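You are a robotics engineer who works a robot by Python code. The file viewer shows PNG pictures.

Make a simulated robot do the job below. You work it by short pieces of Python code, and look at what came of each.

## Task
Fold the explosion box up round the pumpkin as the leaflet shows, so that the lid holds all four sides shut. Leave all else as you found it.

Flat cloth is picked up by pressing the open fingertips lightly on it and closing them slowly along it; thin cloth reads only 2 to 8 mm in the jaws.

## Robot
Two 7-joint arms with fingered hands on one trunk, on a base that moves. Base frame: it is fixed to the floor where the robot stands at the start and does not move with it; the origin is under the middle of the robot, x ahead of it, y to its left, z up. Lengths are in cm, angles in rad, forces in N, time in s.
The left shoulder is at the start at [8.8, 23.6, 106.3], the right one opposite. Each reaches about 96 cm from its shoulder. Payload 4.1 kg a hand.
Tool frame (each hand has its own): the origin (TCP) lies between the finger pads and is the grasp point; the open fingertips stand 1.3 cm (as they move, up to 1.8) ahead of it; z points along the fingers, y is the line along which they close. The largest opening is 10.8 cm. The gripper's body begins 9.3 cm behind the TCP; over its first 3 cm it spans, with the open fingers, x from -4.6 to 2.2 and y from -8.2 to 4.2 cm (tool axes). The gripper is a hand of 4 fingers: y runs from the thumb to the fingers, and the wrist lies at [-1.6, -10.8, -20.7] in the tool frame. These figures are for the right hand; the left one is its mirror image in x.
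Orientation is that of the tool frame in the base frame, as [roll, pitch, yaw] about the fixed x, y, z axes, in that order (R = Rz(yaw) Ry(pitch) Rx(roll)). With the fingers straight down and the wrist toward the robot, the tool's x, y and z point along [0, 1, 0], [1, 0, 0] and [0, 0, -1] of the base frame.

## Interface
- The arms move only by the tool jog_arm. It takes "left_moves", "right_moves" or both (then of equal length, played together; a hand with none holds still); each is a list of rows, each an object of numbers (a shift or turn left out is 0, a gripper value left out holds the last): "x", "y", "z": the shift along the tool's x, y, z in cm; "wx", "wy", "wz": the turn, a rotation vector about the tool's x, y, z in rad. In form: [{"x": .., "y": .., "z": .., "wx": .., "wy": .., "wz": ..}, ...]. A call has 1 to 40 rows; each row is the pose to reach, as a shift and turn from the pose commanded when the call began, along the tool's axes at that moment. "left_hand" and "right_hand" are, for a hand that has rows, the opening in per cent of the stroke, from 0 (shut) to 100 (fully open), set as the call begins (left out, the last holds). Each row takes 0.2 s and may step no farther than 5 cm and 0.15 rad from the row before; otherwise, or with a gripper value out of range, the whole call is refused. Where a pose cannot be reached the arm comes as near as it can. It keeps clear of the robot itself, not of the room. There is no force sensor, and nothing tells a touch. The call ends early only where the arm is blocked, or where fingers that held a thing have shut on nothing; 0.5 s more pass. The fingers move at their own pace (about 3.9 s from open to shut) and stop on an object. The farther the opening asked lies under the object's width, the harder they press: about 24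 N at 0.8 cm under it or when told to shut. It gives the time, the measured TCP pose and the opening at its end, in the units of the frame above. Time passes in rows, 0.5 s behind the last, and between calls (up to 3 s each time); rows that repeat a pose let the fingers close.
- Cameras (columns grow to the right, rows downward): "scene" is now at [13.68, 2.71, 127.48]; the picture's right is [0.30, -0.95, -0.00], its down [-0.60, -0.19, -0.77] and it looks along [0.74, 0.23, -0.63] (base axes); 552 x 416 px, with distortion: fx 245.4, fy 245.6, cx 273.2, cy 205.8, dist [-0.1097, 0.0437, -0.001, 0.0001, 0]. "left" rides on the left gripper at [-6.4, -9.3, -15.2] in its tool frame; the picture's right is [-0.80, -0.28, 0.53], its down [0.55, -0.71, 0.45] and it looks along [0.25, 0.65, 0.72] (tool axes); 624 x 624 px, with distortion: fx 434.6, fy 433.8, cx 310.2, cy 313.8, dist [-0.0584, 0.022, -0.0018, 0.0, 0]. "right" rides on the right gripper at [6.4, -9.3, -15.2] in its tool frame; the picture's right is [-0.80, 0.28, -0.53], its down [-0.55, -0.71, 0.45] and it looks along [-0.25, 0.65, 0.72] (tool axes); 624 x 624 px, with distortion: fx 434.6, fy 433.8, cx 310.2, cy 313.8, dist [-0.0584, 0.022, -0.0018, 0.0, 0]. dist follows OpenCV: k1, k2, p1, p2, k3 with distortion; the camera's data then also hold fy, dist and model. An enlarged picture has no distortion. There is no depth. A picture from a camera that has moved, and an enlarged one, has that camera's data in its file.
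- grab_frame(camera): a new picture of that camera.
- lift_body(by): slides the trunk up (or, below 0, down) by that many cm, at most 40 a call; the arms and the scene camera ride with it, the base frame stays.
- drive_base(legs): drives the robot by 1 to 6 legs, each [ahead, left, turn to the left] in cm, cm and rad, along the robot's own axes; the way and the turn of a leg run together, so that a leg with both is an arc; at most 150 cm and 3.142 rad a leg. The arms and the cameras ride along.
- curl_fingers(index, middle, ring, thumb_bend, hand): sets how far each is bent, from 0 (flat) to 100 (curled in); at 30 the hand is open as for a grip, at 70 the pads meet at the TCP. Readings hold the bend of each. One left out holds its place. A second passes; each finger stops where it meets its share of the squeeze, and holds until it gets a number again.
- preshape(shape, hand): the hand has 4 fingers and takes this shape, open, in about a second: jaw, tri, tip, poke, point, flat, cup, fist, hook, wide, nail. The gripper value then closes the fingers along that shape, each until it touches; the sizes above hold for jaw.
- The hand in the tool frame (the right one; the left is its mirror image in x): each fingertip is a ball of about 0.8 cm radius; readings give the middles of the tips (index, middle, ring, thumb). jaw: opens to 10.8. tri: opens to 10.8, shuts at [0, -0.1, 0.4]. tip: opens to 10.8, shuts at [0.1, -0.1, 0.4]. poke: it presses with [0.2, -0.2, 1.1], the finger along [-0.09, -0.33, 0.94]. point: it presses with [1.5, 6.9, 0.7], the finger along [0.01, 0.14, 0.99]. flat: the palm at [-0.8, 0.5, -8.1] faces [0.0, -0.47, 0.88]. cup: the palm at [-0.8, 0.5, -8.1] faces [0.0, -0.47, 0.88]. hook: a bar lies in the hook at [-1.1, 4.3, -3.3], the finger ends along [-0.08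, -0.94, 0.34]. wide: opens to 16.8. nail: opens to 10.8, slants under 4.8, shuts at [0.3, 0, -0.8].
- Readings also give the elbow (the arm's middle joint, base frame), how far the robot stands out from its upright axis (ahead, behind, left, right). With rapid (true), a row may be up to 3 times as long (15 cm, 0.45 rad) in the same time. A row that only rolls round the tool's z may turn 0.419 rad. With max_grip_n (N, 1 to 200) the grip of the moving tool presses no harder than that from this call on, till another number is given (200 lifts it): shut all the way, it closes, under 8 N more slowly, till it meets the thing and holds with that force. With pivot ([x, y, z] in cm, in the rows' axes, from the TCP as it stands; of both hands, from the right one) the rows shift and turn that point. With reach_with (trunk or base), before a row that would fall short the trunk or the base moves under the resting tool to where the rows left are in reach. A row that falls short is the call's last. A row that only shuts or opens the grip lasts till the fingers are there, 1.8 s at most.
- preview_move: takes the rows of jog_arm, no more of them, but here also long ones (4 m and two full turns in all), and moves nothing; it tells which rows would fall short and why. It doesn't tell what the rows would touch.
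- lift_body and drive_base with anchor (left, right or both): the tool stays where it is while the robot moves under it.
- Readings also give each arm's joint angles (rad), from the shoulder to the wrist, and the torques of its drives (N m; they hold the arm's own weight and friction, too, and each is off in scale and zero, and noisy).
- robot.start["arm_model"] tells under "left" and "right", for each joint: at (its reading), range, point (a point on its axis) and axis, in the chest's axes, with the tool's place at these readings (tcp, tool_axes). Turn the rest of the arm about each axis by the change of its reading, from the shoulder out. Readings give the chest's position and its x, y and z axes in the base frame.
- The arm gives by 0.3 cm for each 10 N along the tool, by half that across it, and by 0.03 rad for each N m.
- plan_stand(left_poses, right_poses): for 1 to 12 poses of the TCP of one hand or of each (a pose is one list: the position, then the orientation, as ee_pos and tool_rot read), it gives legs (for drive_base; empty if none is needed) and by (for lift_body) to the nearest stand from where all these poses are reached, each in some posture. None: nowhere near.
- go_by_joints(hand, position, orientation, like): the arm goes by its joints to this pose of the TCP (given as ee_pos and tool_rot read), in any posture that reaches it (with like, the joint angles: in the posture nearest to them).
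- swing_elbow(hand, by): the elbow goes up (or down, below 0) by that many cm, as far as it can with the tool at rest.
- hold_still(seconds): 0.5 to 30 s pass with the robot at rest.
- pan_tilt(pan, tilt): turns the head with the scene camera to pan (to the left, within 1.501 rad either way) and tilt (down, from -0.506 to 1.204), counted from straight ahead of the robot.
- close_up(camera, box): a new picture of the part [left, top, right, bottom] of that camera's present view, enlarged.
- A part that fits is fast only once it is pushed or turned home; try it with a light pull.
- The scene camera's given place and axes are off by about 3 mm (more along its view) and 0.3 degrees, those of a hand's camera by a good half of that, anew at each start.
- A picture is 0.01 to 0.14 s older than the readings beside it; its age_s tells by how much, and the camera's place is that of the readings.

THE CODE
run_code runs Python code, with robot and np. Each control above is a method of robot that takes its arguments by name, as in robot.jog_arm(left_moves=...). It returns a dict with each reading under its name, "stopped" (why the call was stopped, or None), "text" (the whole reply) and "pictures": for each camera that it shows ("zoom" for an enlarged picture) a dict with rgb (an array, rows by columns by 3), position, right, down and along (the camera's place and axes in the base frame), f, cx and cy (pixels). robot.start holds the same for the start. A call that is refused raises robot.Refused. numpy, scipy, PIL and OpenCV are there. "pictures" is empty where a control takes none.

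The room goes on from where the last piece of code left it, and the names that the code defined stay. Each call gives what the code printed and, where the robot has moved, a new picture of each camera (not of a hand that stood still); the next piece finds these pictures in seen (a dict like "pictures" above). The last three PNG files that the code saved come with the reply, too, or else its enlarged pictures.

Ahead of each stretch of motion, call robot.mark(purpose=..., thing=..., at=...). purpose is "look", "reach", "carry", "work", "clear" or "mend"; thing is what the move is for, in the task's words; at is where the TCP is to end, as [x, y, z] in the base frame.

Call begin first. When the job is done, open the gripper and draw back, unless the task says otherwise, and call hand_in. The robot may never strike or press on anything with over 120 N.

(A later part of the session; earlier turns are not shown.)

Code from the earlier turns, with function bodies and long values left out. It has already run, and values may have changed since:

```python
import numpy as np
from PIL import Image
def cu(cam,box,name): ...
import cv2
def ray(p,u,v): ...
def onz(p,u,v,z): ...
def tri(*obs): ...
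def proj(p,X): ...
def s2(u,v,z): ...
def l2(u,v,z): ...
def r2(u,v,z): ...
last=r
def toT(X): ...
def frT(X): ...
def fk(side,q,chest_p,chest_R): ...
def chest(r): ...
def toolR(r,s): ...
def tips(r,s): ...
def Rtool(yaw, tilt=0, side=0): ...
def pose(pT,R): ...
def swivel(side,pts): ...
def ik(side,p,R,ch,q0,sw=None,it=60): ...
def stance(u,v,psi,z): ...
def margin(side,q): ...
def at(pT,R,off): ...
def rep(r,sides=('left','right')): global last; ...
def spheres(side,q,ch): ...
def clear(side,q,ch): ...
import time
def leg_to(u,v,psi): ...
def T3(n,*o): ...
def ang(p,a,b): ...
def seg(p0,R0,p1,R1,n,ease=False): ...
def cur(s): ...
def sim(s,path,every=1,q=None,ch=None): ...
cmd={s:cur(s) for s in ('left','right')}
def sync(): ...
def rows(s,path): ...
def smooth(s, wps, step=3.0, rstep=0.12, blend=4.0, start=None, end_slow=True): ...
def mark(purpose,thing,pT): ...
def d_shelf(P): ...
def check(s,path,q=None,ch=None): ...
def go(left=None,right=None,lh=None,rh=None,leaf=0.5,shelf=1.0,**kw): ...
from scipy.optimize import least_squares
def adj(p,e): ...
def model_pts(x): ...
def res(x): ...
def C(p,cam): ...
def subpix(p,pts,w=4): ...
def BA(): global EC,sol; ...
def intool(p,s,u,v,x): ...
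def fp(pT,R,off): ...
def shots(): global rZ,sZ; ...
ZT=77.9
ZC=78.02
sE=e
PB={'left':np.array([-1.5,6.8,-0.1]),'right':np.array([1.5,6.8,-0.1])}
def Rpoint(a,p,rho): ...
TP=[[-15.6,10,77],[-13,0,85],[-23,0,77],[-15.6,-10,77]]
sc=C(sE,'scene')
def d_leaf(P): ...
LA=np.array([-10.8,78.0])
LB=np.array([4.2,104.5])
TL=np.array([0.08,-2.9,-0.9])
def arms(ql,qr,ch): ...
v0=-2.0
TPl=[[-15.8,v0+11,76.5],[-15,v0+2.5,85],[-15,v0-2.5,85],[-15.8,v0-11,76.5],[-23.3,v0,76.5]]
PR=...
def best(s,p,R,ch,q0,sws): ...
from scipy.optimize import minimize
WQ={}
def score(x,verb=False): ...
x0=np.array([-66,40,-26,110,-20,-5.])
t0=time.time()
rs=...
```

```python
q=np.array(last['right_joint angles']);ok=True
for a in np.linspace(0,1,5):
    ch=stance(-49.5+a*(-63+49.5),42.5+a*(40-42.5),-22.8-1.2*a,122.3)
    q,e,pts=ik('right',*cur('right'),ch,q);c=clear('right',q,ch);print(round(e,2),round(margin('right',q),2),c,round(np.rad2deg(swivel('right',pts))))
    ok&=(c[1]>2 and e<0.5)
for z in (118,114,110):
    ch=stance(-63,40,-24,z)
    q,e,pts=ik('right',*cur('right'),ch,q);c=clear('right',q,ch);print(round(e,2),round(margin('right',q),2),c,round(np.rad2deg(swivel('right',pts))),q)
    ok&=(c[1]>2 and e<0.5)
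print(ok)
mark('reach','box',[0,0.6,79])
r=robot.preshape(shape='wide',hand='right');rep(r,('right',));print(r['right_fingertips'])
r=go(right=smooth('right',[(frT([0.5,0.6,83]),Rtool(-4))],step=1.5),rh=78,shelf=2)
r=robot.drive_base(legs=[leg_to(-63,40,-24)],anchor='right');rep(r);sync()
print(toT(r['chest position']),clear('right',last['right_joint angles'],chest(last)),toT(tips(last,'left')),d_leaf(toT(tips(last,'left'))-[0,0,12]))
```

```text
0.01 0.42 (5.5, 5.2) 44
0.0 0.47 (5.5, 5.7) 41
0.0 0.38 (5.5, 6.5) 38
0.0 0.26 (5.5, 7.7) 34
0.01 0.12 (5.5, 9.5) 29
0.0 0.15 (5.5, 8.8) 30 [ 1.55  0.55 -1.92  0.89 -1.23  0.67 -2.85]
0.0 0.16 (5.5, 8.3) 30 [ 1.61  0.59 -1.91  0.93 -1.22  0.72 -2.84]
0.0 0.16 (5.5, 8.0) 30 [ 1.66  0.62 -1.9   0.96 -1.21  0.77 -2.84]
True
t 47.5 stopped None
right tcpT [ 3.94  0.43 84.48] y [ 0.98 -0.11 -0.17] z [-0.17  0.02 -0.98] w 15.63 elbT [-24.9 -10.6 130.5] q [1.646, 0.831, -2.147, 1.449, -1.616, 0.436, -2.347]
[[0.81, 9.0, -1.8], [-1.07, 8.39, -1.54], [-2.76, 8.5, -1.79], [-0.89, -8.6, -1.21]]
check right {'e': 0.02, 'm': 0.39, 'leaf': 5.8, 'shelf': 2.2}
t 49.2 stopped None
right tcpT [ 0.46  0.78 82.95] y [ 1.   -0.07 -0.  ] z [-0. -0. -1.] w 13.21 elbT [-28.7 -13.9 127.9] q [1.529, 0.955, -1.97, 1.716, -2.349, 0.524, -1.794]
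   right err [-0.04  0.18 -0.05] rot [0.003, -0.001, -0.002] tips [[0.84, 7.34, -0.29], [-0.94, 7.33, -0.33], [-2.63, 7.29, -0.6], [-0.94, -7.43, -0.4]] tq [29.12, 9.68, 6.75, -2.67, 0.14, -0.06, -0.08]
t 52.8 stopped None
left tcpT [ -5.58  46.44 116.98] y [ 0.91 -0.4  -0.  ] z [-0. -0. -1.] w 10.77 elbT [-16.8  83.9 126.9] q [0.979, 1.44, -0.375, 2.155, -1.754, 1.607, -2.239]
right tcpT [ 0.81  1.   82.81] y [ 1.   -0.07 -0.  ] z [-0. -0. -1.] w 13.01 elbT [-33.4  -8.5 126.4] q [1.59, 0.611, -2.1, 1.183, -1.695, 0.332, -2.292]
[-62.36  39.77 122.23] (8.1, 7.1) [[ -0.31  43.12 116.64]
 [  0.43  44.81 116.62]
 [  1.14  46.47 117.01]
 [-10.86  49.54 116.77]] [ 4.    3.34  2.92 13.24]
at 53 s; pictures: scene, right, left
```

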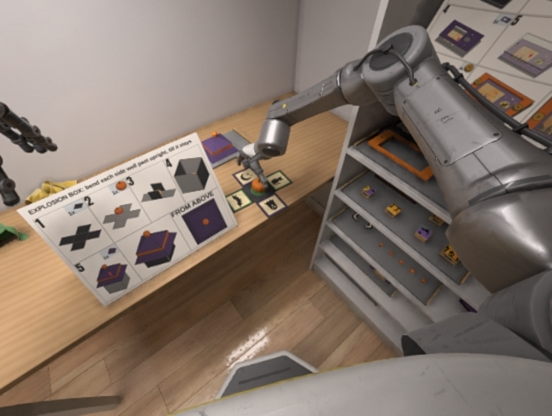

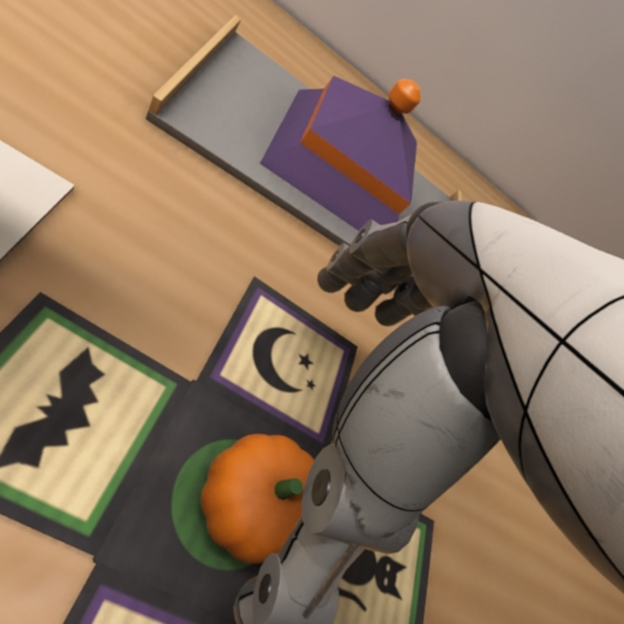

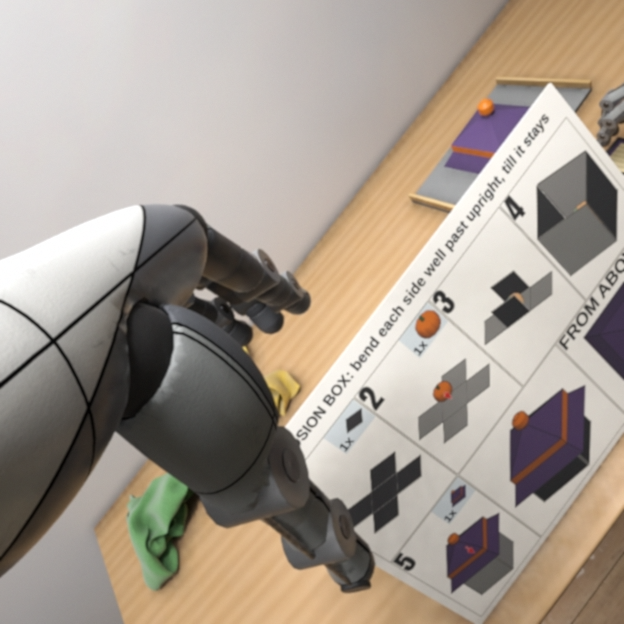

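```python
r=robot.lift_body(by=-12,anchor='both');rep(r);sync()
print(toT(r['chest position']),clear('right',last['right_joint angles'],chest(last)),last['right_fingertips'])
R12=robot.grab_frame(camera='right')['pictures']['right'];L12=robot.grab_frame(camera='left')['pictures']['left']
s12=cu('scene',[205,130,315,213],'a.png')
Image.fromarray(s12['rgb']).resize((1104,832),Image.BICUBIC).save('a.png')
```

```text
t 55.2 stopped None
left tcpT [ -5.63  46.46 116.88] y [ 0.91 -0.4  -0.  ] z [-0. -0. -1.] w 10.77 elbT [-14.5  79.9 119.5] q [1.281, 1.389, -0.38, 1.955, -1.641, 1.833, -2.327]
right tcpT [ 0.87  0.99 82.91] y [ 1.   -0.07 -0.  ] z [-0. -0. -1.] w 13.01 elbT [-36.6 -10.2 121.7] q [1.749, 0.75, -2.035, 1.325, -1.538, 0.464, -2.438]
[-62.38  39.81 110.6 ] (8.2, 5.2) [[0.84, 7.34, -0.29], [-0.99, 7.41, -0.24], [-2.63, 7.29, -0.6], [-0.99, -7.33, -0.38]]
at 55 s; pictures: scene, a.png
```

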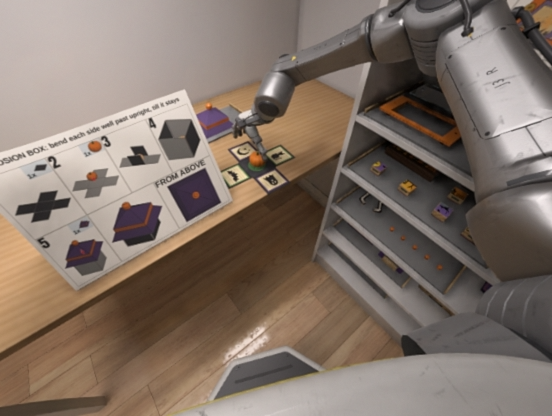

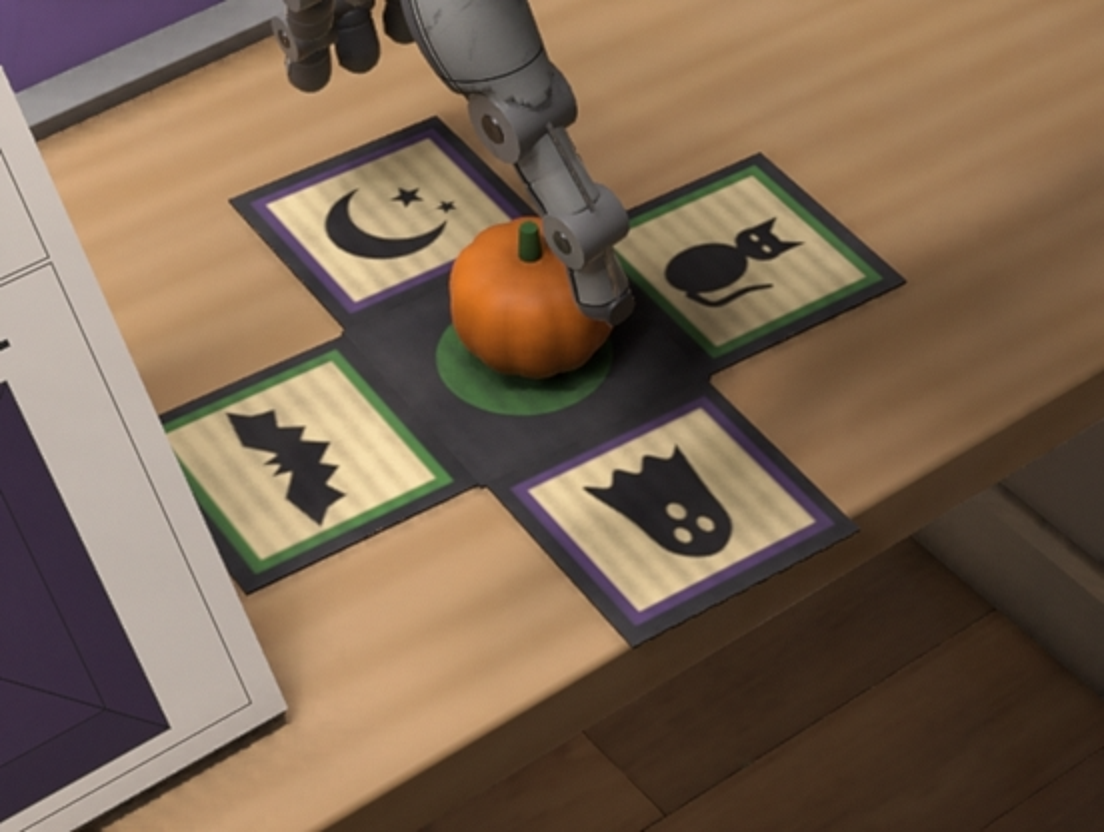

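```python
sc=C(s12,'scene')
def h2(u,v): return (u/2-0.25,v/2-0.25)
cs={'moL':h2(229,202),'moR':h2(437,116),'catF':h2(760,153),'catN':h2(907,281),'ghR':h2(860,531),'ghL':h2(635,648),'batN':h2(247,594)}
for n,q in cs.items(): print(n,toT(onz(sc,*q,ZC)))
rc=C(R12,'right')
cr=subpix(R12,[(255,277),(357,346),(41,292),(434,519)],6);print(cr)
for n,q in zip(('moL','moR','batF','catF'),cr): print('R',n,toT(onz(rc,*q,ZC)))
print('edge',[toT(onz(sc,*h2(u,v),ZT)) for u,v in [(312,832),(625,650),(850,513),(1104,365)]])
print('leaflet corner',toT(onz(sc,*h2(288,716),ZT)),toT(onz(rc,74,187,ZT+.2)))
T3('leaf top',(C(seen['scene'],'scene'),187.5,89.5),(C(L12,'left'),551,83))
print('shelf',toT(onz(C(seen['scene'],'scene'),313,261,0)))
Image.fromarray(R12['rgb']).save('a.png')
RL=Rtool(-23,-30,-6)
pl=smooth('left',[(frT([-12,30,104]),Rtool(-23,-10)),fp([-22,17,88],RL,TL)])
sim('left',pl,every=2)
```

```text
moL [ 9.93  4.15 78.02]
moR [ 9.48 -4.1  78.02]
catF [  0.88 -11.74  78.02]
catN [ -7.29 -11.29  78.02]
ghR [-14.94  -2.63  78.02]
ghL [-14.46   5.53  78.02]
batN [-5.77 13.22 78.02]
[[254.1  276.2 ]
 [356.47 345.9 ]
 [ 41.44 292.  ]
 [433.23 519.86]]
R moL [ 9.85  4.25 78.02]
R moR [ 9.39 -3.89 78.02]
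R batF [ 2.19 12.83 78.02]
R catF [  0.79 -11.62  78.02]
edge [array([-14.21,  16.42,  77.9 ]), array([-14.26,   5.75,  77.9 ]), array([-14.1 ,  -2.96,  77.9 ]), array([-14.13, -13.66,  77.9 ])]
leaflet corner [-10.35  14.73  77.9 ] [ 8.4  15.02 78.1 ]
leaf top [  4.65  14.27 104.03] [0.13, 0.13]
shelf [-16.86 -24.4    0.  ]
0 [ -6.   45.6 116.2] e 0.0 m 0.19 sw -21 (19.1, 63.9) elb [-14.  80. 119.] [ 1.27  1.37 -0.39  1.98 -1.66  1.82 -2.3 ]
2 [ -7.5  41.6 113.1] e 0.0 m 0.19 sw -18 (17.2, 60.2) elb [-12.  77. 118.] [ 1.29  1.29 -0.45  2.09 -1.75  1.81 -2.15]
4 [ -9.2  37.2 109.6] e 0.0 m 0.18 sw -15 (15.7, 56.0) elb [-10.  73. 117.] [ 1.32  1.17 -0.53  2.18 -1.86  1.83 -1.99]
6 [-10.9  32.9 106.3] e 0.0 m 0.14 sw -11 (11.8, 52.0) elb [ -8.  68. 116.] [ 1.35  1.03 -0.63  2.25 -1.99  1.87 -1.85]
8 [-12.6  28.8 102.6] e 0.0 m 0.09 sw -9 (7.7, 48.2) elb [ -7.  63. 114.] [ 1.36  0.89 -0.74  2.3  -2.16  1.92 -1.71]
10 [-14.6  25.   98.6] e 0.0 m 0.04 sw -6 (5.1, 45.2) elb [ -7.  58. 111.] [ 1.35  0.76 -0.87  2.36 -2.37  1.97 -1.58]
12 [-16.5  21.3  94.6] e 0.0 m 0.03 sw 1 (5.4, 42.1) elb [ -7.  53. 111.] [ 1.41  0.64 -1.12  2.37 -2.55  1.98 -1.38]
14 [-18.4  17.6  90.5] e 0.1 m 0.03 sw 12 (7.9, 39.0) elb [ -8.  46. 113.] [ 1.54  0.49 -1.4   2.3  -2.66  1.98 -1.12]
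16 [-19.3  15.8  88.7] e 0.0 m 0.03 sw 18 (9.7, 37.5) elb [-10.  42. 114.] [ 1.61  0.4  -1.53  2.25 -2.68  1.98 -0.98]
at 55 s; pictures: a.png
```

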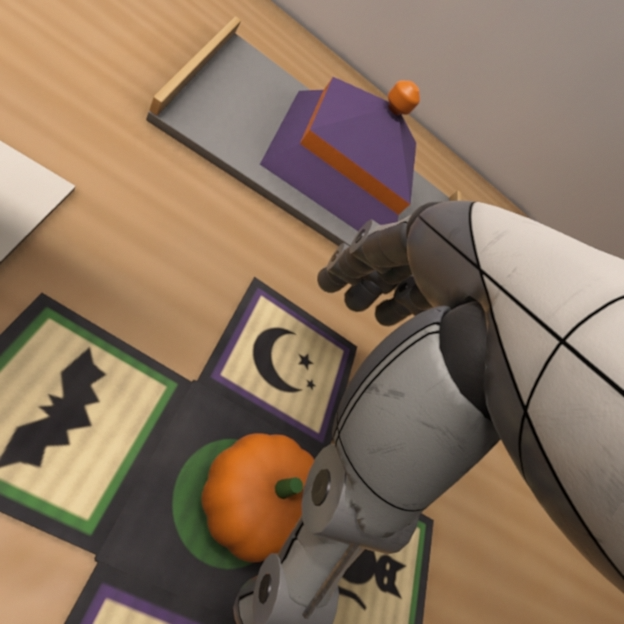

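```python
def boxgrip(c,yaw,z):
    R=Rtool(yaw);return frT([c[0],c[1],z])+R@np.array([0.45,2.3,0]),R
mark('reach','box',toT(boxgrip((-2.5,0.75),-3.2,78.3)[0]))
pth=smooth('right',[boxgrip((-2.5,0.75),-3.2,80),boxgrip((-2.5,0.75),-3.2,78.35)],step=1.2,blend=1)
r=go(right=pth,shelf=2.5)
print(clear('right',last['right_joint angles'],chest(last)))
def dragpath(c0,y0,c1,y1,z,n):
    o=[]
    for i in range(1,n+1):
        a=i/n;a=a*a*(3-2*a)*0.7+0.3*a
        o.append(boxgrip(np.array(c0)*(1-a)+np.array(c1)*a,y0*(1-a)+y1*a,z))
    return o
dp=dragpath((-2.5,0.75),-3.2,(-8.5,-2),-90,78.35,22)
sim('right',dp,every=3)
```

```text
check right {'e': 0.02, 'm': 0.49, 'leaf': 6.8, 'shelf': 5.3}
t 56.7 stopped None
right tcpT [-0.33  0.96 78.58] y [ 1.   -0.06  0.01] z [ 0.01 -0.   -1.  ] w 13.09 elbT [-35.5 -10.1 120.2] q [1.705, 0.719, -2.072, 1.33, -1.665, 0.4, -2.313]
   right err [-0.16 -0.12  0.23] rot [-0.008, -0.0, 0.002] tips [[0.84, 7.34, -0.29], [-0.99, 7.41, -0.24], [-2.63, 7.29, -0.6], [-0.99, -7.33, -0.38]] tq [29.05, 7.71, 4.97, -4.67, 0.56, -0.05, -0.1]
(7.3, 5.5)
0 [-0.3  1.  78.4] e 0.0 m 0.49 sw 43 (6.7, 5.8) elb [-35. -10. 120.] [ 1.69  0.7  -2.07  1.31 -1.66  0.41 -2.3 ]
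3 [-0.9  0.3 78.4] e 0.0 m 0.46 sw 47 (5.8, 6.9) elb [-35.  -9. 121.] [ 1.74  0.68 -2.11  1.35 -1.8   0.48 -1.99]
6 [-1.8 -0.6 78.4] e 0.0 m 0.45 sw 48 (4.7, 7.8) elb [-34.  -8. 122.] [ 1.76  0.66 -2.12  1.39 -1.91  0.63 -1.67]
9 [-3.1 -1.6 78.4] e 0.0 m 0.44 sw 49 (3.6, 8.7) elb [-34.  -7. 122.] [ 1.78  0.64 -2.12  1.41 -1.91  0.81 -1.42]
12 [-4.6 -2.6 78.4] e 0.0 m 0.44 sw 49 (3.3, 9.5) elb [-33.  -6. 122.] [ 1.78  0.61 -2.13  1.39 -1.84  0.97 -1.23]
15 [-6.1 -3.5 78.4] e 0.0 m 0.44 sw 48 (4.1, 10.1) elb [-32.  -5. 121.] [ 1.78  0.59 -2.13  1.36 -1.76  1.11 -1.07]
18 [-7.3 -4.  78.4] e 0.0 m 0.44 sw 47 (5.3, 10.4) elb [-32.  -5. 121.] [ 1.77  0.57 -2.12  1.32 -1.68  1.21 -0.96]
21 [-8.  -4.3 78.4] e 0.0 m 0.44 sw 47 (6.3, 10.4) elb [-32.  -5. 121.] [ 1.76  0.57 -2.12  1.3  -1.63  1.26 -0.9 ]
at 57 s; pictures: scene, right
```

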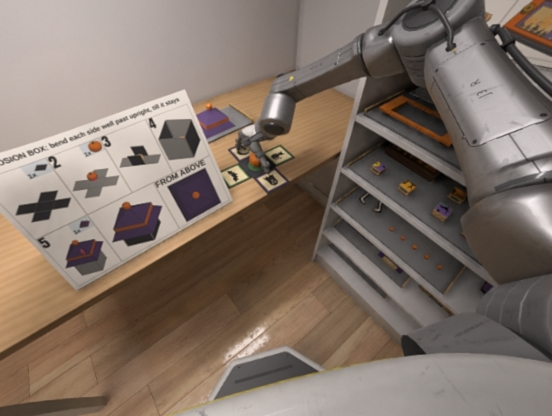

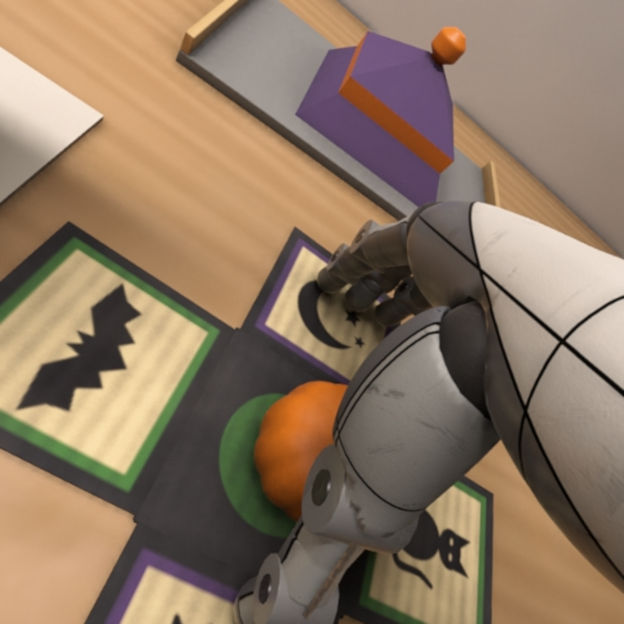

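```python
R13=seen['right']
s13=cu('scene',[215,125,307,194],'a.png')
Image.fromarray(s13['rgb']).crop((100,40,400,340)).resize((1000,1000),Image.BICUBIC).save('a.png')
cu('right',[300,230,420,350],'b.png')
def shift(A,B,box):
    l,t,r_,b=box
    a=cv2.cvtColor(A['rgb'][t:b,l:r_],cv2.COLOR_RGB2GRAY).astype(np.float32);bb=cv2.cvtColor(B['rgb'][t:b,l:r_],cv2.COLOR_RGB2GRAY).astype(np.float32)
    return np.round(cv2.phaseCorrelate(a,bb,cv2.createHanningWindow(a.shape[::-1],cv2.CV_32F))[0],2)
print('thumb',shift(R12,R13,(250,568,290,616)),'index',shift(R12,R13,(340,228,388,276)))
def fitbox(obs,x0,freez=False):
    def f(x):
        M=model_pts(np.r_[x[0],x[1],x[3] if freez else ZC,np.deg2rad(x[2]),12.3,4.12,np.zeros(12)])
        return np.concatenate([(proj(p,frT([M[n] for n in d]))-np.array(list(d.values()))).ravel()/p['f']*500 for p,d in obs]+[[1e-3*(x[3]-ZC)]])
    s=least_squares(f,np.r_[x0,ZC]);print('box',s.x,'res',np.abs(s.fun).max().round(2));return s.x
cr=subpix(R13,[(296,227),(70,222),(494,494)],6)
fitbox([(C(R13,'right'),dict(zip(('moL','batF','catF'),cr)))],[-2.5,.7,-3],True)
fitbox([(C(R12,'right'),dict(zip(('moL','moR','batF','catF'),subpix(R12,[(255,277),(357,346),(41,292),(434,519)],6))))],[-2.5,.7,-3],True)
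```

```text
thumb [-0.09 -0.12] index [-0.19 -0.22]
box [-2.58  0.78 -3.28 78.  ] res 0.21
box [-2.57  0.81 -3.24 77.92] res 0.64
at 57 s; pictures: a.png, b.png
```

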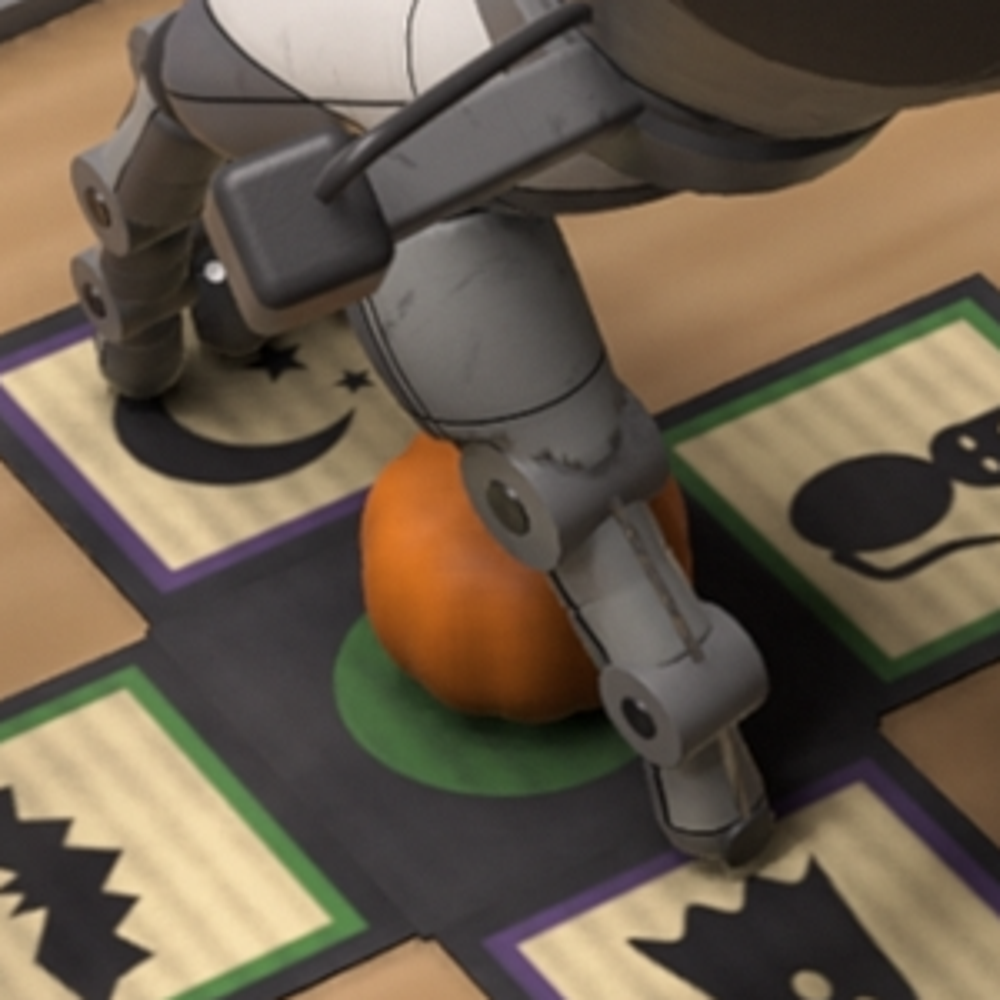

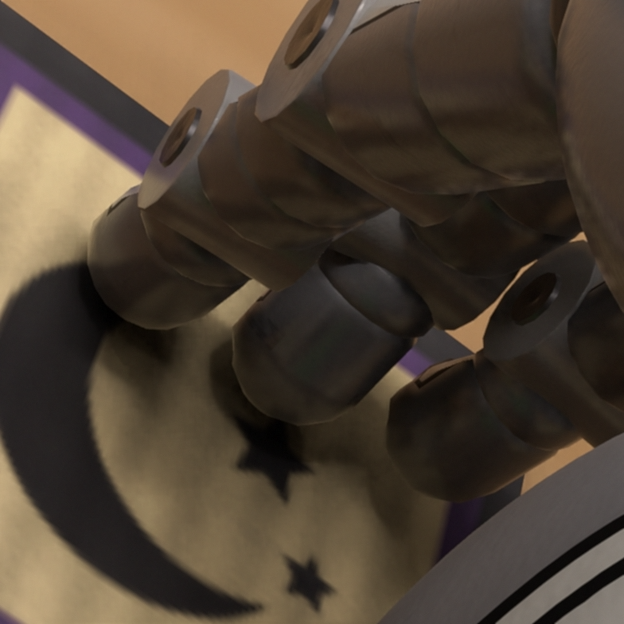

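```python
mark('work','box',toT(boxgrip((-12.15,-2),-90,78.2)[0]))
dp=[boxgrip((-2.5,0.75),-3.2,78.2)]+dragpath((-2.5,0.75),-3.2,(-5.5,-1.2),-45,78.2,12)
r=go(right=dp,shelf=2.5)
print(clear('right',last['right_joint angles'],chest(last)))
s14=cu('scene',[215,125,325,208],'a.png')
```

```text
check right {'e': 0.02, 'm': 0.43, 'leaf': 4.0, 'shelf': 5.6}
t 59.8 stopped None
right tcpT [-3.37 -2.35 78.56] y [ 0.71 -0.7   0.01] z [ 0.01 -0.01 -1.  ] w 13.12 elbT [-33.9  -6.7 122.3] q [1.805, 0.648, -2.138, 1.433, -1.906, 0.838, -1.363]
   right err [0.19 0.16 0.36] rot [-0.01, -0.001, -0.01] tips [[0.84, 7.34, -0.29], [-0.79, 7.37, -0.23], [-2.8, 7.27, -0.69], [-0.99, -7.33, -0.38]] tq [24.81, 8.34, 2.75, -4.4, 0.57, 0.84, -0.01]
(4.2, 8.7)
at 60 s; pictures: scene, right, a.png
```

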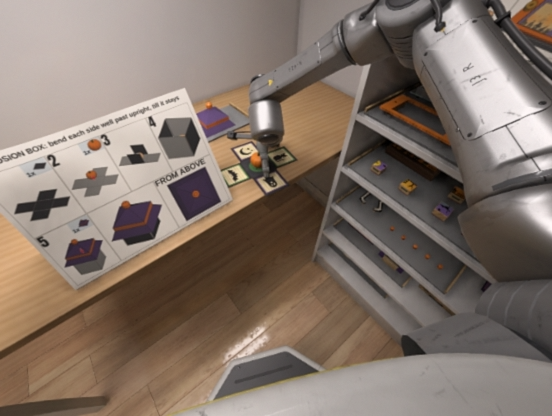

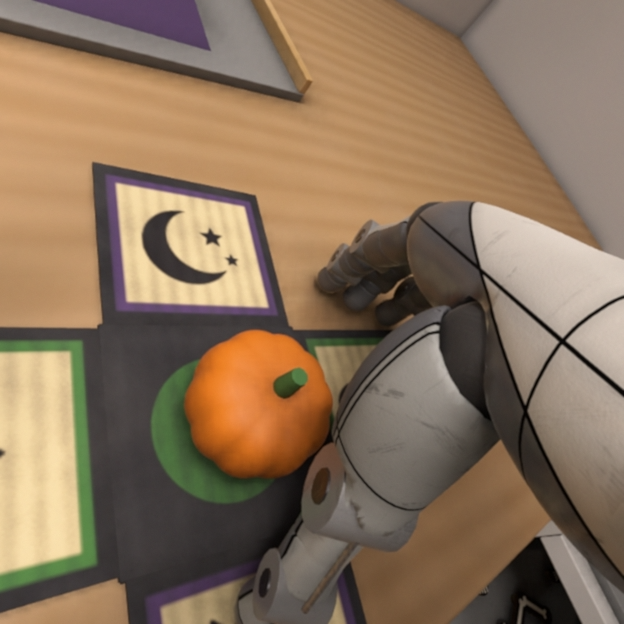

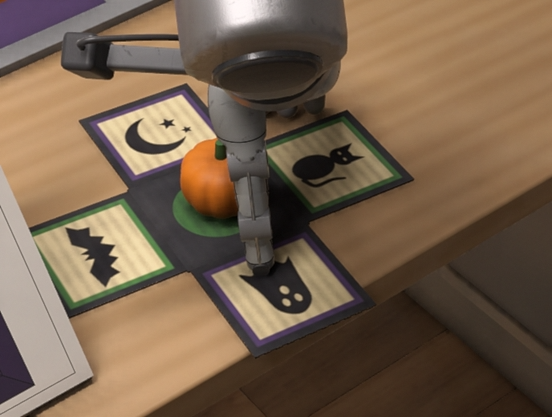

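```python
R14=seen['right']
cr=subpix(R14,[(92,162),(257,194)],6)
x=fitbox([(C(R14,'right'),dict(zip(('moL','moR'),cr))),(C(s14,'scene'),{'moL':(79,121),'moR':(188,82),'catF':(347,110),'catN':(414,180),'ghR':(376,305),'ghL':(255,356),'batN':(70,316)})],[-2.5,.7,-3],True)
print(toT(tips(last,'right')))
print('thumb',shift(R12,R14,(250,568,290,616)),'index',shift(R12,R14,(340,228,388,276)))
s=cu('scene',[220,140,312,209],'a.png')
Image.fromarray(s['rgb']).crop((200,120,360,280)).resize((960,960),Image.BICUBIC).save('a.png')
cu('right',[300,230,420,350],'b.png');cu('right',[220,520,324,624],'c.png')
```

```text
box [-3.26  0.92 -7.71 78.01] res 1.76
[[ 2.46 -6.89 78.92]
 [ 1.34 -8.07 78.86]
 [-0.14 -9.44 79.32]
 [-9.3   2.07 78.87]]
thumb [-1.32 -4.82] index [-0.39  0.22]
at 60 s; pictures: a.png, b.png, c.png
```

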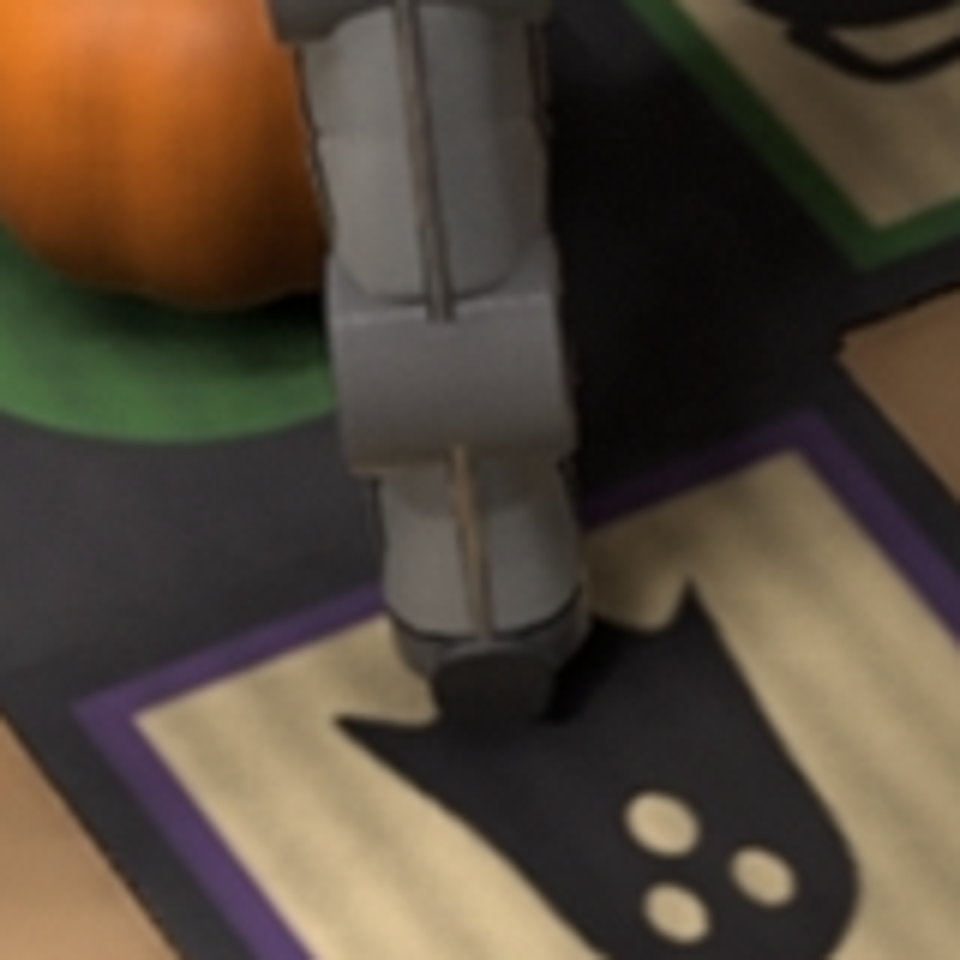

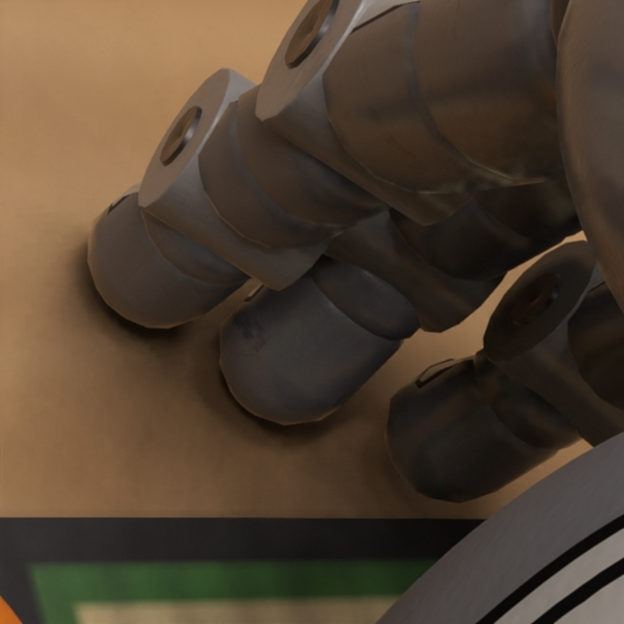

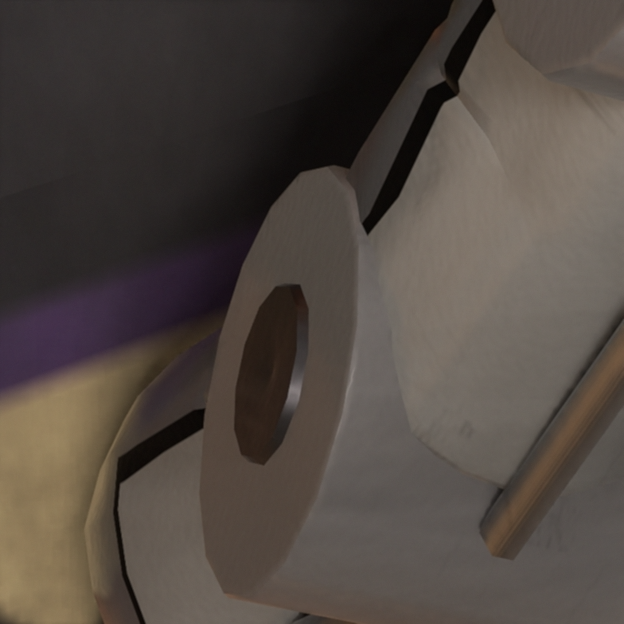

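```python
BX=x[:3].copy()
def bpt(a,b,z=None,B=None):
    B=BX if B is None else B;t=np.deg2rad(B[2])
    return np.array([B[0]+a*np.cos(t)-b*np.sin(t),B[1]+a*np.sin(t)+b*np.cos(t),ZC if z is None else z])
MI=np.array([-0.9,2.1,0.42]);RB=Rtool(-30,15)
tgt=fp(bpt(13.5,0,79.3),RB,MI)
p1_=smooth('right',[(cmd['right'][0]+[0,0,4.5],cmd['right'][1]),(frT([0,-2,86]),Rtool(-38,6))],step=2.5,blend=2)
c,Q=check('right',p1_);print(c)
p2_=smooth('right',[(tgt[0]+[0,0,3],RB),tgt],step=2,blend=2,start=p1_[-1]);c,Q=check('right',p2_,q=Q[-1]);print(c,Q[-1])
assert c['e']<0.1 and c['shelf']>2.5
mark('mend','box',toT(tgt[0]))
r=go(right=p1_,shelf=2.5)
r=robot.preshape(shape='tri',hand='right');rep(r,('right',))
mark('reach','far side of the box',toT(tgt[0]))
r=go(right=smooth('right',[(tgt[0]+[0,0,5],RB),tgt],step=1.5,blend=2),rh=25,shelf=2.5)
print(toT(tips(last,'right')))
W0=fp([-20,3,80],RL,TL)
ql,e,pts=ik('left',*W0,chest(last),WQ[4],np.deg2rad(42));print(ql,e,margin('left',ql))
for a in np.linspace(0,1,11):
    q=np.array(last['left_joint angles'])*(1-a)+ql*a;t,R,pts,_=fk('left',q,*chest(last))
    tp=toT(np.array(last['left_fingertips'])@R.T+t)
    print(toT(t),clear('left',q,chest(last)),d_leaf(tp).min().round(1),tp[:,2].min().round(1),arms(q,last['right_joint angles'],chest(last)))
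```

```text
{'e': np.float64(0.02), 'm': np.float64(0.43), 'leaf': np.float64(4.2), 'shelf': np.float64(7.6)}
{'e': np.float64(0.02), 'm': np.float64(0.42), 'leaf': np.float64(3.2), 'shelf': np.float64(7.9)} [ 1.56  0.36 -1.85  0.5  -1.25  0.98 -2.58]
check right {'e': 0.02, 'm': 0.43, 'leaf': 4.2, 'shelf': 7.6}
t 61.6 stopped None
right tcpT [-0.3  -2.09 85.97] y [ 0.78 -0.61 -0.11] z [-0.08  0.07 -0.99] w 12.94 elbT [-35.5  -8.4 123.8] q [1.822, 0.712, -2.018, 1.274, -1.58, 0.864, -1.88]
   right err [-0.3  -0.09 -0.03] rot [0.003, 0.001, 0.003] tips [[0.84, 7.34, -0.29], [-1.02, 7.28, -0.27], [-2.8, 7.27, -0.69], [-0.85, -7.18, -0.35]] tq [32.98, 10.75, 5.71, -7.45, 0.16, -0.34, 0.03]
t 62.5 stopped None
right tcpT [-0.32 -2.1  85.96] y [ 0.78 -0.61 -0.11] z [-0.08  0.07 -0.99] w 10.77 elbT [-35.7  -8.1 123.7] q [1.824, 0.714, -2.019, 1.274, -1.581, 0.862, -1.878]
check right {'e': 0.02, 'm': 0.42, 'leaf': 3.1, 'shelf': 7.7}
t 65.4 stopped None
right tcpT [ 9.07  0.75 80.25] y [ 0.84 -0.48 -0.26] z [-0.22  0.13 -0.97] w 2.6 elbT [-28.6  -0.9 111.4] q [1.569, 0.379, -1.824, 0.531, -1.283, 0.984, -2.562]
   right err [ 0.17 -0.09  0.  ] rot [0.002, 0.002, -0.004] tips [[0.92, 2.13, 0.43], [-1.01, 2.08, 0.53], [-2.63, -0.78, -6.03], [-0.11, -2.21, 0.24]] tq [36.67, 12.16, 4.81, -5.91, 0.79, -0.48, -0.03]
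[[11.22  0.59 79.28]
 [10.19 -1.05 79.19]
 [ 8.46 -1.95 86.27]
 [ 7.11  1.75 80.59]]
[ 1.83  0.03 -1.85  1.65 -2.51  1.54 -0.76] 0.004742644758218843 0.3490350361278569
[ -6.09  46.5  117.15] (20.1, 64.8) 13.0 116.8 32.8
[ -4.59  40.41 113.66] (16.0, 58.6) 9.0 113.0 32.7
[ -4.14  34.17 109.92] (12.2, 52.1) 5.1 109.1 28.0
[ -4.64  28.1  105.96] (8.9, 45.6) 2.4 105.1 20.5
[ -5.92  22.45 101.87] (6.8, 39.4) 1.6 101.2 13.0
[-7.74 17.43 97.73] (6.7, 34.1) 1.3 97.3 5.9
[-9.83 13.14 93.66] (7.2, 29.8) 1.4 92.9 0.6
[-11.96   9.55  89.8 ] (8.3, 26.6) 3.8 88.5 -0.5
[-13.94   6.57  86.28] (9.9, 24.6) 6.9 84.3 2.8
[-15.71   4.06  83.21] (11.4, 23.6) 9.7 80.6 5.4
[-17.28   1.84  80.68] (12.6, 23.5) 12.4 77.4 7.8
at 65 s; pictures: scene, right
```

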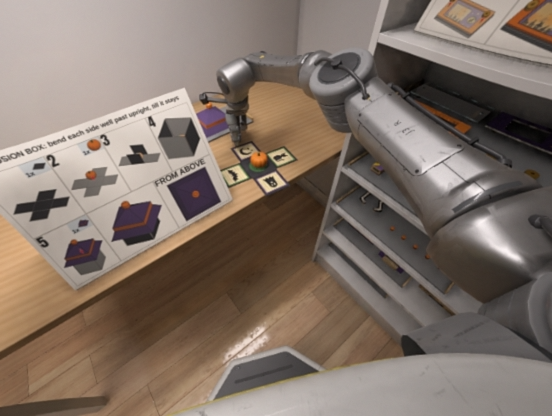

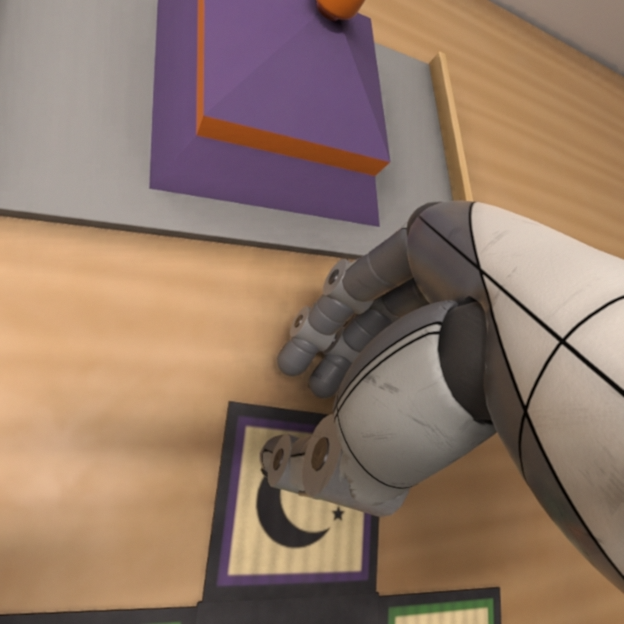

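```python
mark('work','box',toT(fp(bpt(11.45,0,78.93),RB,MI)[0]))
r=go(right=[fp(bpt(a,0,z),RB,MI) for a,z in ((13.3,79.05),(12.9,78.93),(12.4,78.93),(11.9,78.93),(11.6,78.93),(11.45,78.93))],shelf=2.5)
print(toT(tips(last,'right')))
s15=cu('scene',[215,125,325,208],'a.png')
for sw in (10,25,35):
    q,e,pts=ik('left',*cur('left'),chest(last),last['left_joint angles'],np.deg2rad(sw));print(sw,e,q,pts[3][2]-last['left_elbow'][2])
    pl=smooth('left',[(frT([-15,24,98]),Rtool(-23,-10)),(frT([-18,8,86]),Rtool(-23,-24,-4)),W0],step=3.5)
    c,Q=check('left',pl,q=q);print(c,min(arms(k,last['right_joint angles'],chest(last)) for k in Q),Q[-1],np.rad2deg(swivel('left',fk('left',Q[-1],*chest(last))[2])))
```

```text
check right {'e': 0.02, 'm': 0.43, 'leaf': 4.0, 'shelf': 13.0}
t 67.0 stopped None
right tcpT [ 6.8   1.13 79.81] y [ 0.84 -0.48 -0.26] z [-0.22  0.13 -0.97] w 2.48 elbT [-29.9  -3.  113.2] q [1.593, 0.459, -1.852, 0.721, -1.332, 0.944, -2.44]
   right err [-0.07  0.01 -0.07] rot [-0.0, 0.002, -0.004] tips [[0.92, 2.11, 0.49], [-1.01, 2.08, 0.53], [-2.63, -0.78, -6.03], [-0.11, -2.21, 0.24]] tq [35.08, 11.24, 4.51, -6.5, 0.75, -0.01, -0.17]
[[ 8.92  0.98 78.79]
 [ 7.93 -0.68 78.76]
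 [ 6.19 -1.57 85.83]
 [ 4.84  2.12 80.15]]
10 0.004264975823976709 [ 2.42  1.63 -1.91  1.97 -1.39  1.27 -2.37] 13.011886302603983
{'e': np.float64(0.02), 'm': np.float64(0.27), 'leaf': np.float64(12.4), 'shelf': np.float64(23.5)} 7.4 [ 1.92 -0.01 -1.93  1.63 -2.44  1.47 -0.68] 49.37362012193445
25 3.1432090912227286 [ 2.94  1.49 -2.54  1.96 -1.24  1.02 -2.45] 19.299099449539057
{'e': np.float64(0.01), 'm': np.float64(0.03), 'leaf': np.float64(12.4), 'shelf': np.float64(23.5)} 6.6 [ 2.14 -0.16 -2.14  1.59 -2.23  1.26 -0.46] 70.59046765051903
35 10.804756403305415 [ 2.94  1.38 -2.54  1.98 -1.1   0.86 -2.53] 22.306455629236893
{'e': np.float64(0.01), 'm': np.float64(0.03), 'leaf': np.float64(12.4), 'shelf': np.float64(23.5)} 6.6 [ 2.14 -0.16 -2.14  1.59 -2.23  1.26 -0.46] 70.59047758847682
at 67 s; pictures: scene, right, a.png
```

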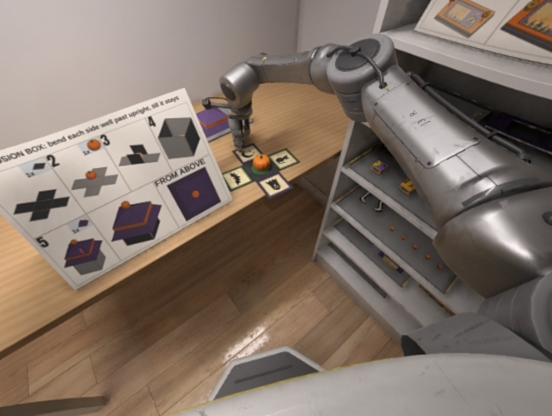

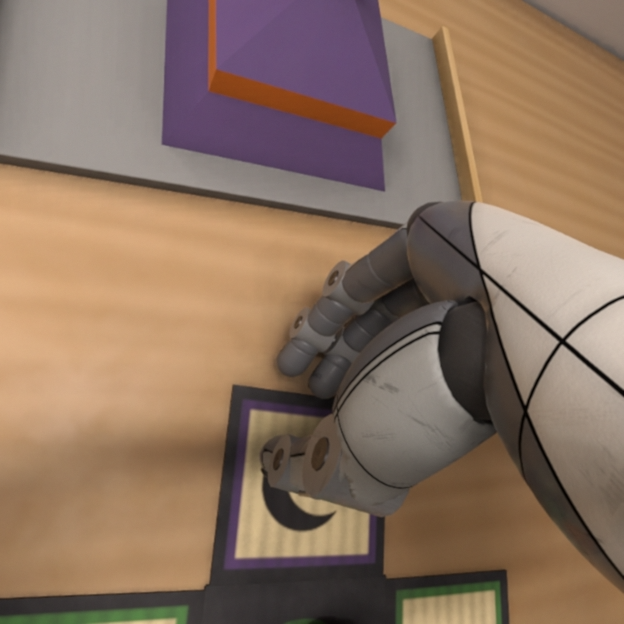

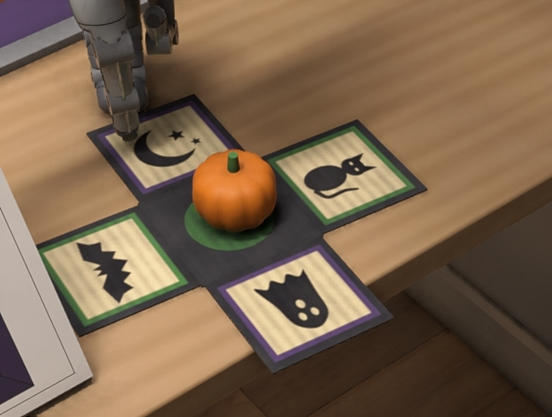

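```python
R15=seen['right']
x=fitbox([(C(R15,'right'),dict(zip(('moL','catF'),subpix(R15,[(233,384),(506,570)],6)))),(C(s15,'scene'),{'moL':(86,133),'moR':(195,94),'catF':(358,120),'catN':(428,190),'ghR':(394,319),'ghL':(273,373),'batN':(83,335)})],BX,True)
BX=x[:3].copy();print(bpt(-12.3,0),bpt(-4.25,0))
W0=fp([-20.5,3.5,79.5],RL,TL)
mark('reach','near side of the box',toT(W0[0]))
r=robot.preshape(shape='nail',hand='left');rep(r,('left',))
r=robot.swing_elbow(hand='left',by=11.5);rep(r,('left',));cmd['left']=cur('left')
pl=smooth('left',[(frT([-15,24,98]),Rtool(-23,-10)),(frT([-18.5,8,86]),Rtool(-23,-24,-4)),W0],step=3.5)
c,Q=check('left',pl);a=min(arms(k,last['right_joint angles'],chest(last)) for k in Q);print(a);assert a>3
r=go(left=pl,lh=40,leaf=4)
print(toT(tips(last,'left')))
s16=cu('scene',[215,125,325,208],'a.png')
```

```text
box [-4.95  1.09 -6.94 78.21] res 1.33
[-17.16   2.57  78.02] [-9.17  1.6  78.02]
t 67.9 stopped None
left tcpT [ -5.6   46.34 117.01] y [ 0.91 -0.4  -0.  ] z [-0. -0. -1.] w 10.02 elbT [-14.5  79.7 119.6] q [1.293, 1.384, -0.384, 1.95, -1.641, 1.841, -2.327]
t 70.2 stopped None
left tcpT [ -5.6   46.34 117.01] y [ 0.91 -0.4  -0.  ] z [-0. -0. -1.] w 10.01 elbT [-23.1  83.6 130.3] q [2.14, 1.646, -1.546, 1.979, -1.426, 1.374, -2.346]
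7.6
check left {'e': 0.02, 'm': 0.25, 'leaf': 12.5, 'shelf': 24.0}
t 76.0 stopped None
left tcpT [-17.91   2.39  80.12] y [ 0.82 -0.29  0.49] z [ 0.42 -0.28 -0.86] w 4.4 elbT [-18.2  30.2 115.8] q [1.778, 0.052, -1.808, 1.691, -2.566, 1.607, -0.792]
   left err [-0.13  0.06 -0.06] rot [0.004, 0.001, 0.003] tips [[-0.1, 2.95, -0.73], [0.93, -0.37, -5.06], [2.67, -0.79, -6.05], [0.05, -2.97, -0.89]] tq [20.25, 9.13, 6.94, -1.24, -0.57, 0.88, -0.02]
[[-15.84   1.64  82.22]
 [-19.99   4.75  84.21]
 [-20.07   6.74  84.68]
 [-20.7    3.56  79.42]]
at 76 s; pictures: scene, left, a.png
```

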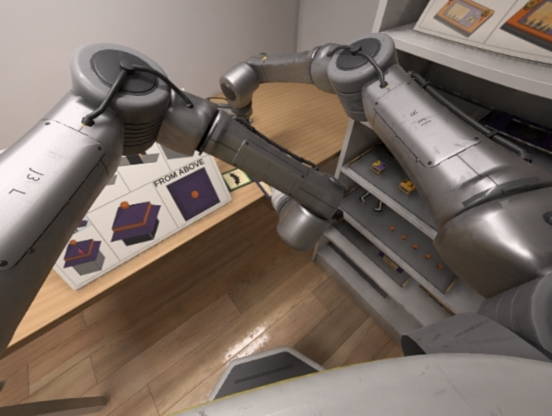

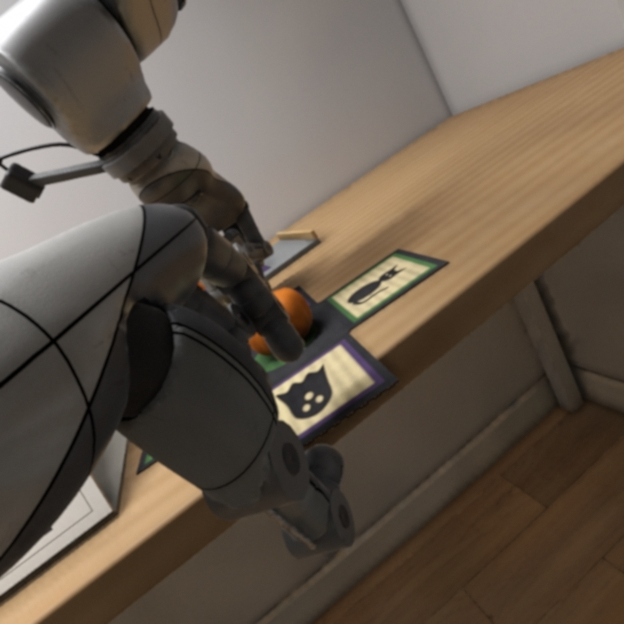

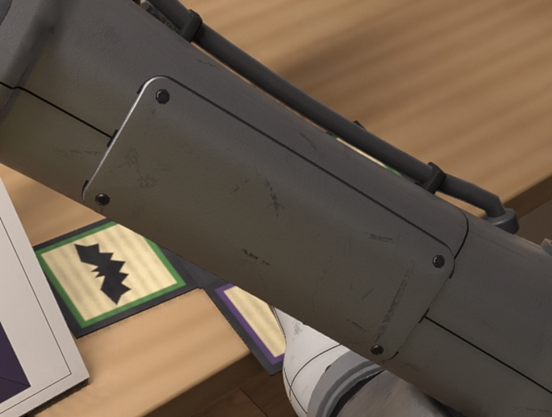

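```python
L16=seen['left']
cr=subpix(L16,[(398,381),(449,262),(399,249)],5);print(cr)
fitbox([(C(L16,'left'),dict(zip(('ghR','catN','catF'),cr)))],BX,True)
x=fitbox([(C(L16,'left'),dict(zip(('ghR','catN','catF'),cr)))],BX,False)
assert np.abs(x[:2]-BX[:2]).max()<0.6
HH=4.25
def thumb_at(dirdeg,phi,rho=6.7,lat=0.0,gap=0.0,B=None):
    f=np.deg2rad(phi);r_=max(0.9,0.9*np.sin(f)-0.8*np.cos(f))+0.06+gap
    rad=HH+rho*np.cos(f)+r_*np.sin(f);z=ZC-0.06+rho*np.sin(f)-r_*np.cos(f)
    d=np.deg2rad(dirdeg)
    return bpt(rad*np.cos(d)-lat*np.sin(d),rad*np.sin(d)+lat*np.cos(d),z,B)
pl=smooth('left',[fp(thumb_at(180,0,10.3,gap=0.35),RL,TL),fp(thumb_at(180,0,6.8,gap=0.3),RL,TL)],step=1.3,blend=0.8)
r=go(left=pl)
mark('work','near side of the box',toT(fp(thumb_at(180,110),RL,TL)[0]))
r=go(left=[fp(thumb_at(180,f,6.8),RL,TL) for f in (1,5,10,15,20,25)])
print(toT(tips(last,'left'))[[0,3]])
l17=cu('left',[230,230,470,470],'a.png')
R17=robot.grab_frame(camera='right')['pictures']['right'];Image.fromarray(R17['rgb']).save('b.png')
```

```text
[[399.74 379.74]
 [449.61 261.93]
 [399.   249.  ]]
box [-4.62  0.86 -7.34 77.82] res 0.17
box [-4.98  1.02 -7.14 78.02] res 1.01
check left {'e': 0.02, 'm': 0.23, 'leaf': 9.1, 'shelf': 22.9}
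t 78.0 stopped None
left tcpT [-13.12   1.22  77.27] y [ 0.82 -0.3   0.49] z [ 0.42 -0.28 -0.86] w 4.4 elbT [-17.   31.5 114. ] q [1.728, 0.068, -1.868, 1.571, -2.62, 1.478, -0.822]
   left err [ 0.07 -0.04 -0.11] rot [0.003, 0.003, 0.005] tips [[-0.1, 2.95, -0.73], [0.93, -0.37, -5.06], [2.67, -0.79, -6.05], [0.05, -2.97, -0.89]] tq [21.33, 9.12, 6.76, -1.24, -0.66, 0.74, 0.0]
check left {'e': 0.01, 'm': 0.24, 'leaf': 9.2, 'shelf': 22.9}
t 79.6 stopped None
left tcpT [-13.05   1.41  80.7 ] y [ 0.82 -0.3   0.49] z [ 0.42 -0.28 -0.86] w 4.4 elbT [-16.6  31.8 116.5] q [1.785, 0.11, -1.833, 1.618, -2.574, 1.482, -0.843]
   left err [-0.09  0.19  0.06] rot [0.005, -0.0, 0.004] tips [[-0.1, 2.95, -0.73], [0.93, -0.37, -5.06], [2.67, -0.79, -6.05], [0.05, -2.97, -0.89]] tq [21.85, 9.57, 7.57, -1.82, -0.57, 0.85, -0.04]
[[-10.99   0.65  82.8 ]
 [-15.84   2.58  80.  ]]
at 80 s; pictures: scene, left, a.png, b.png
```

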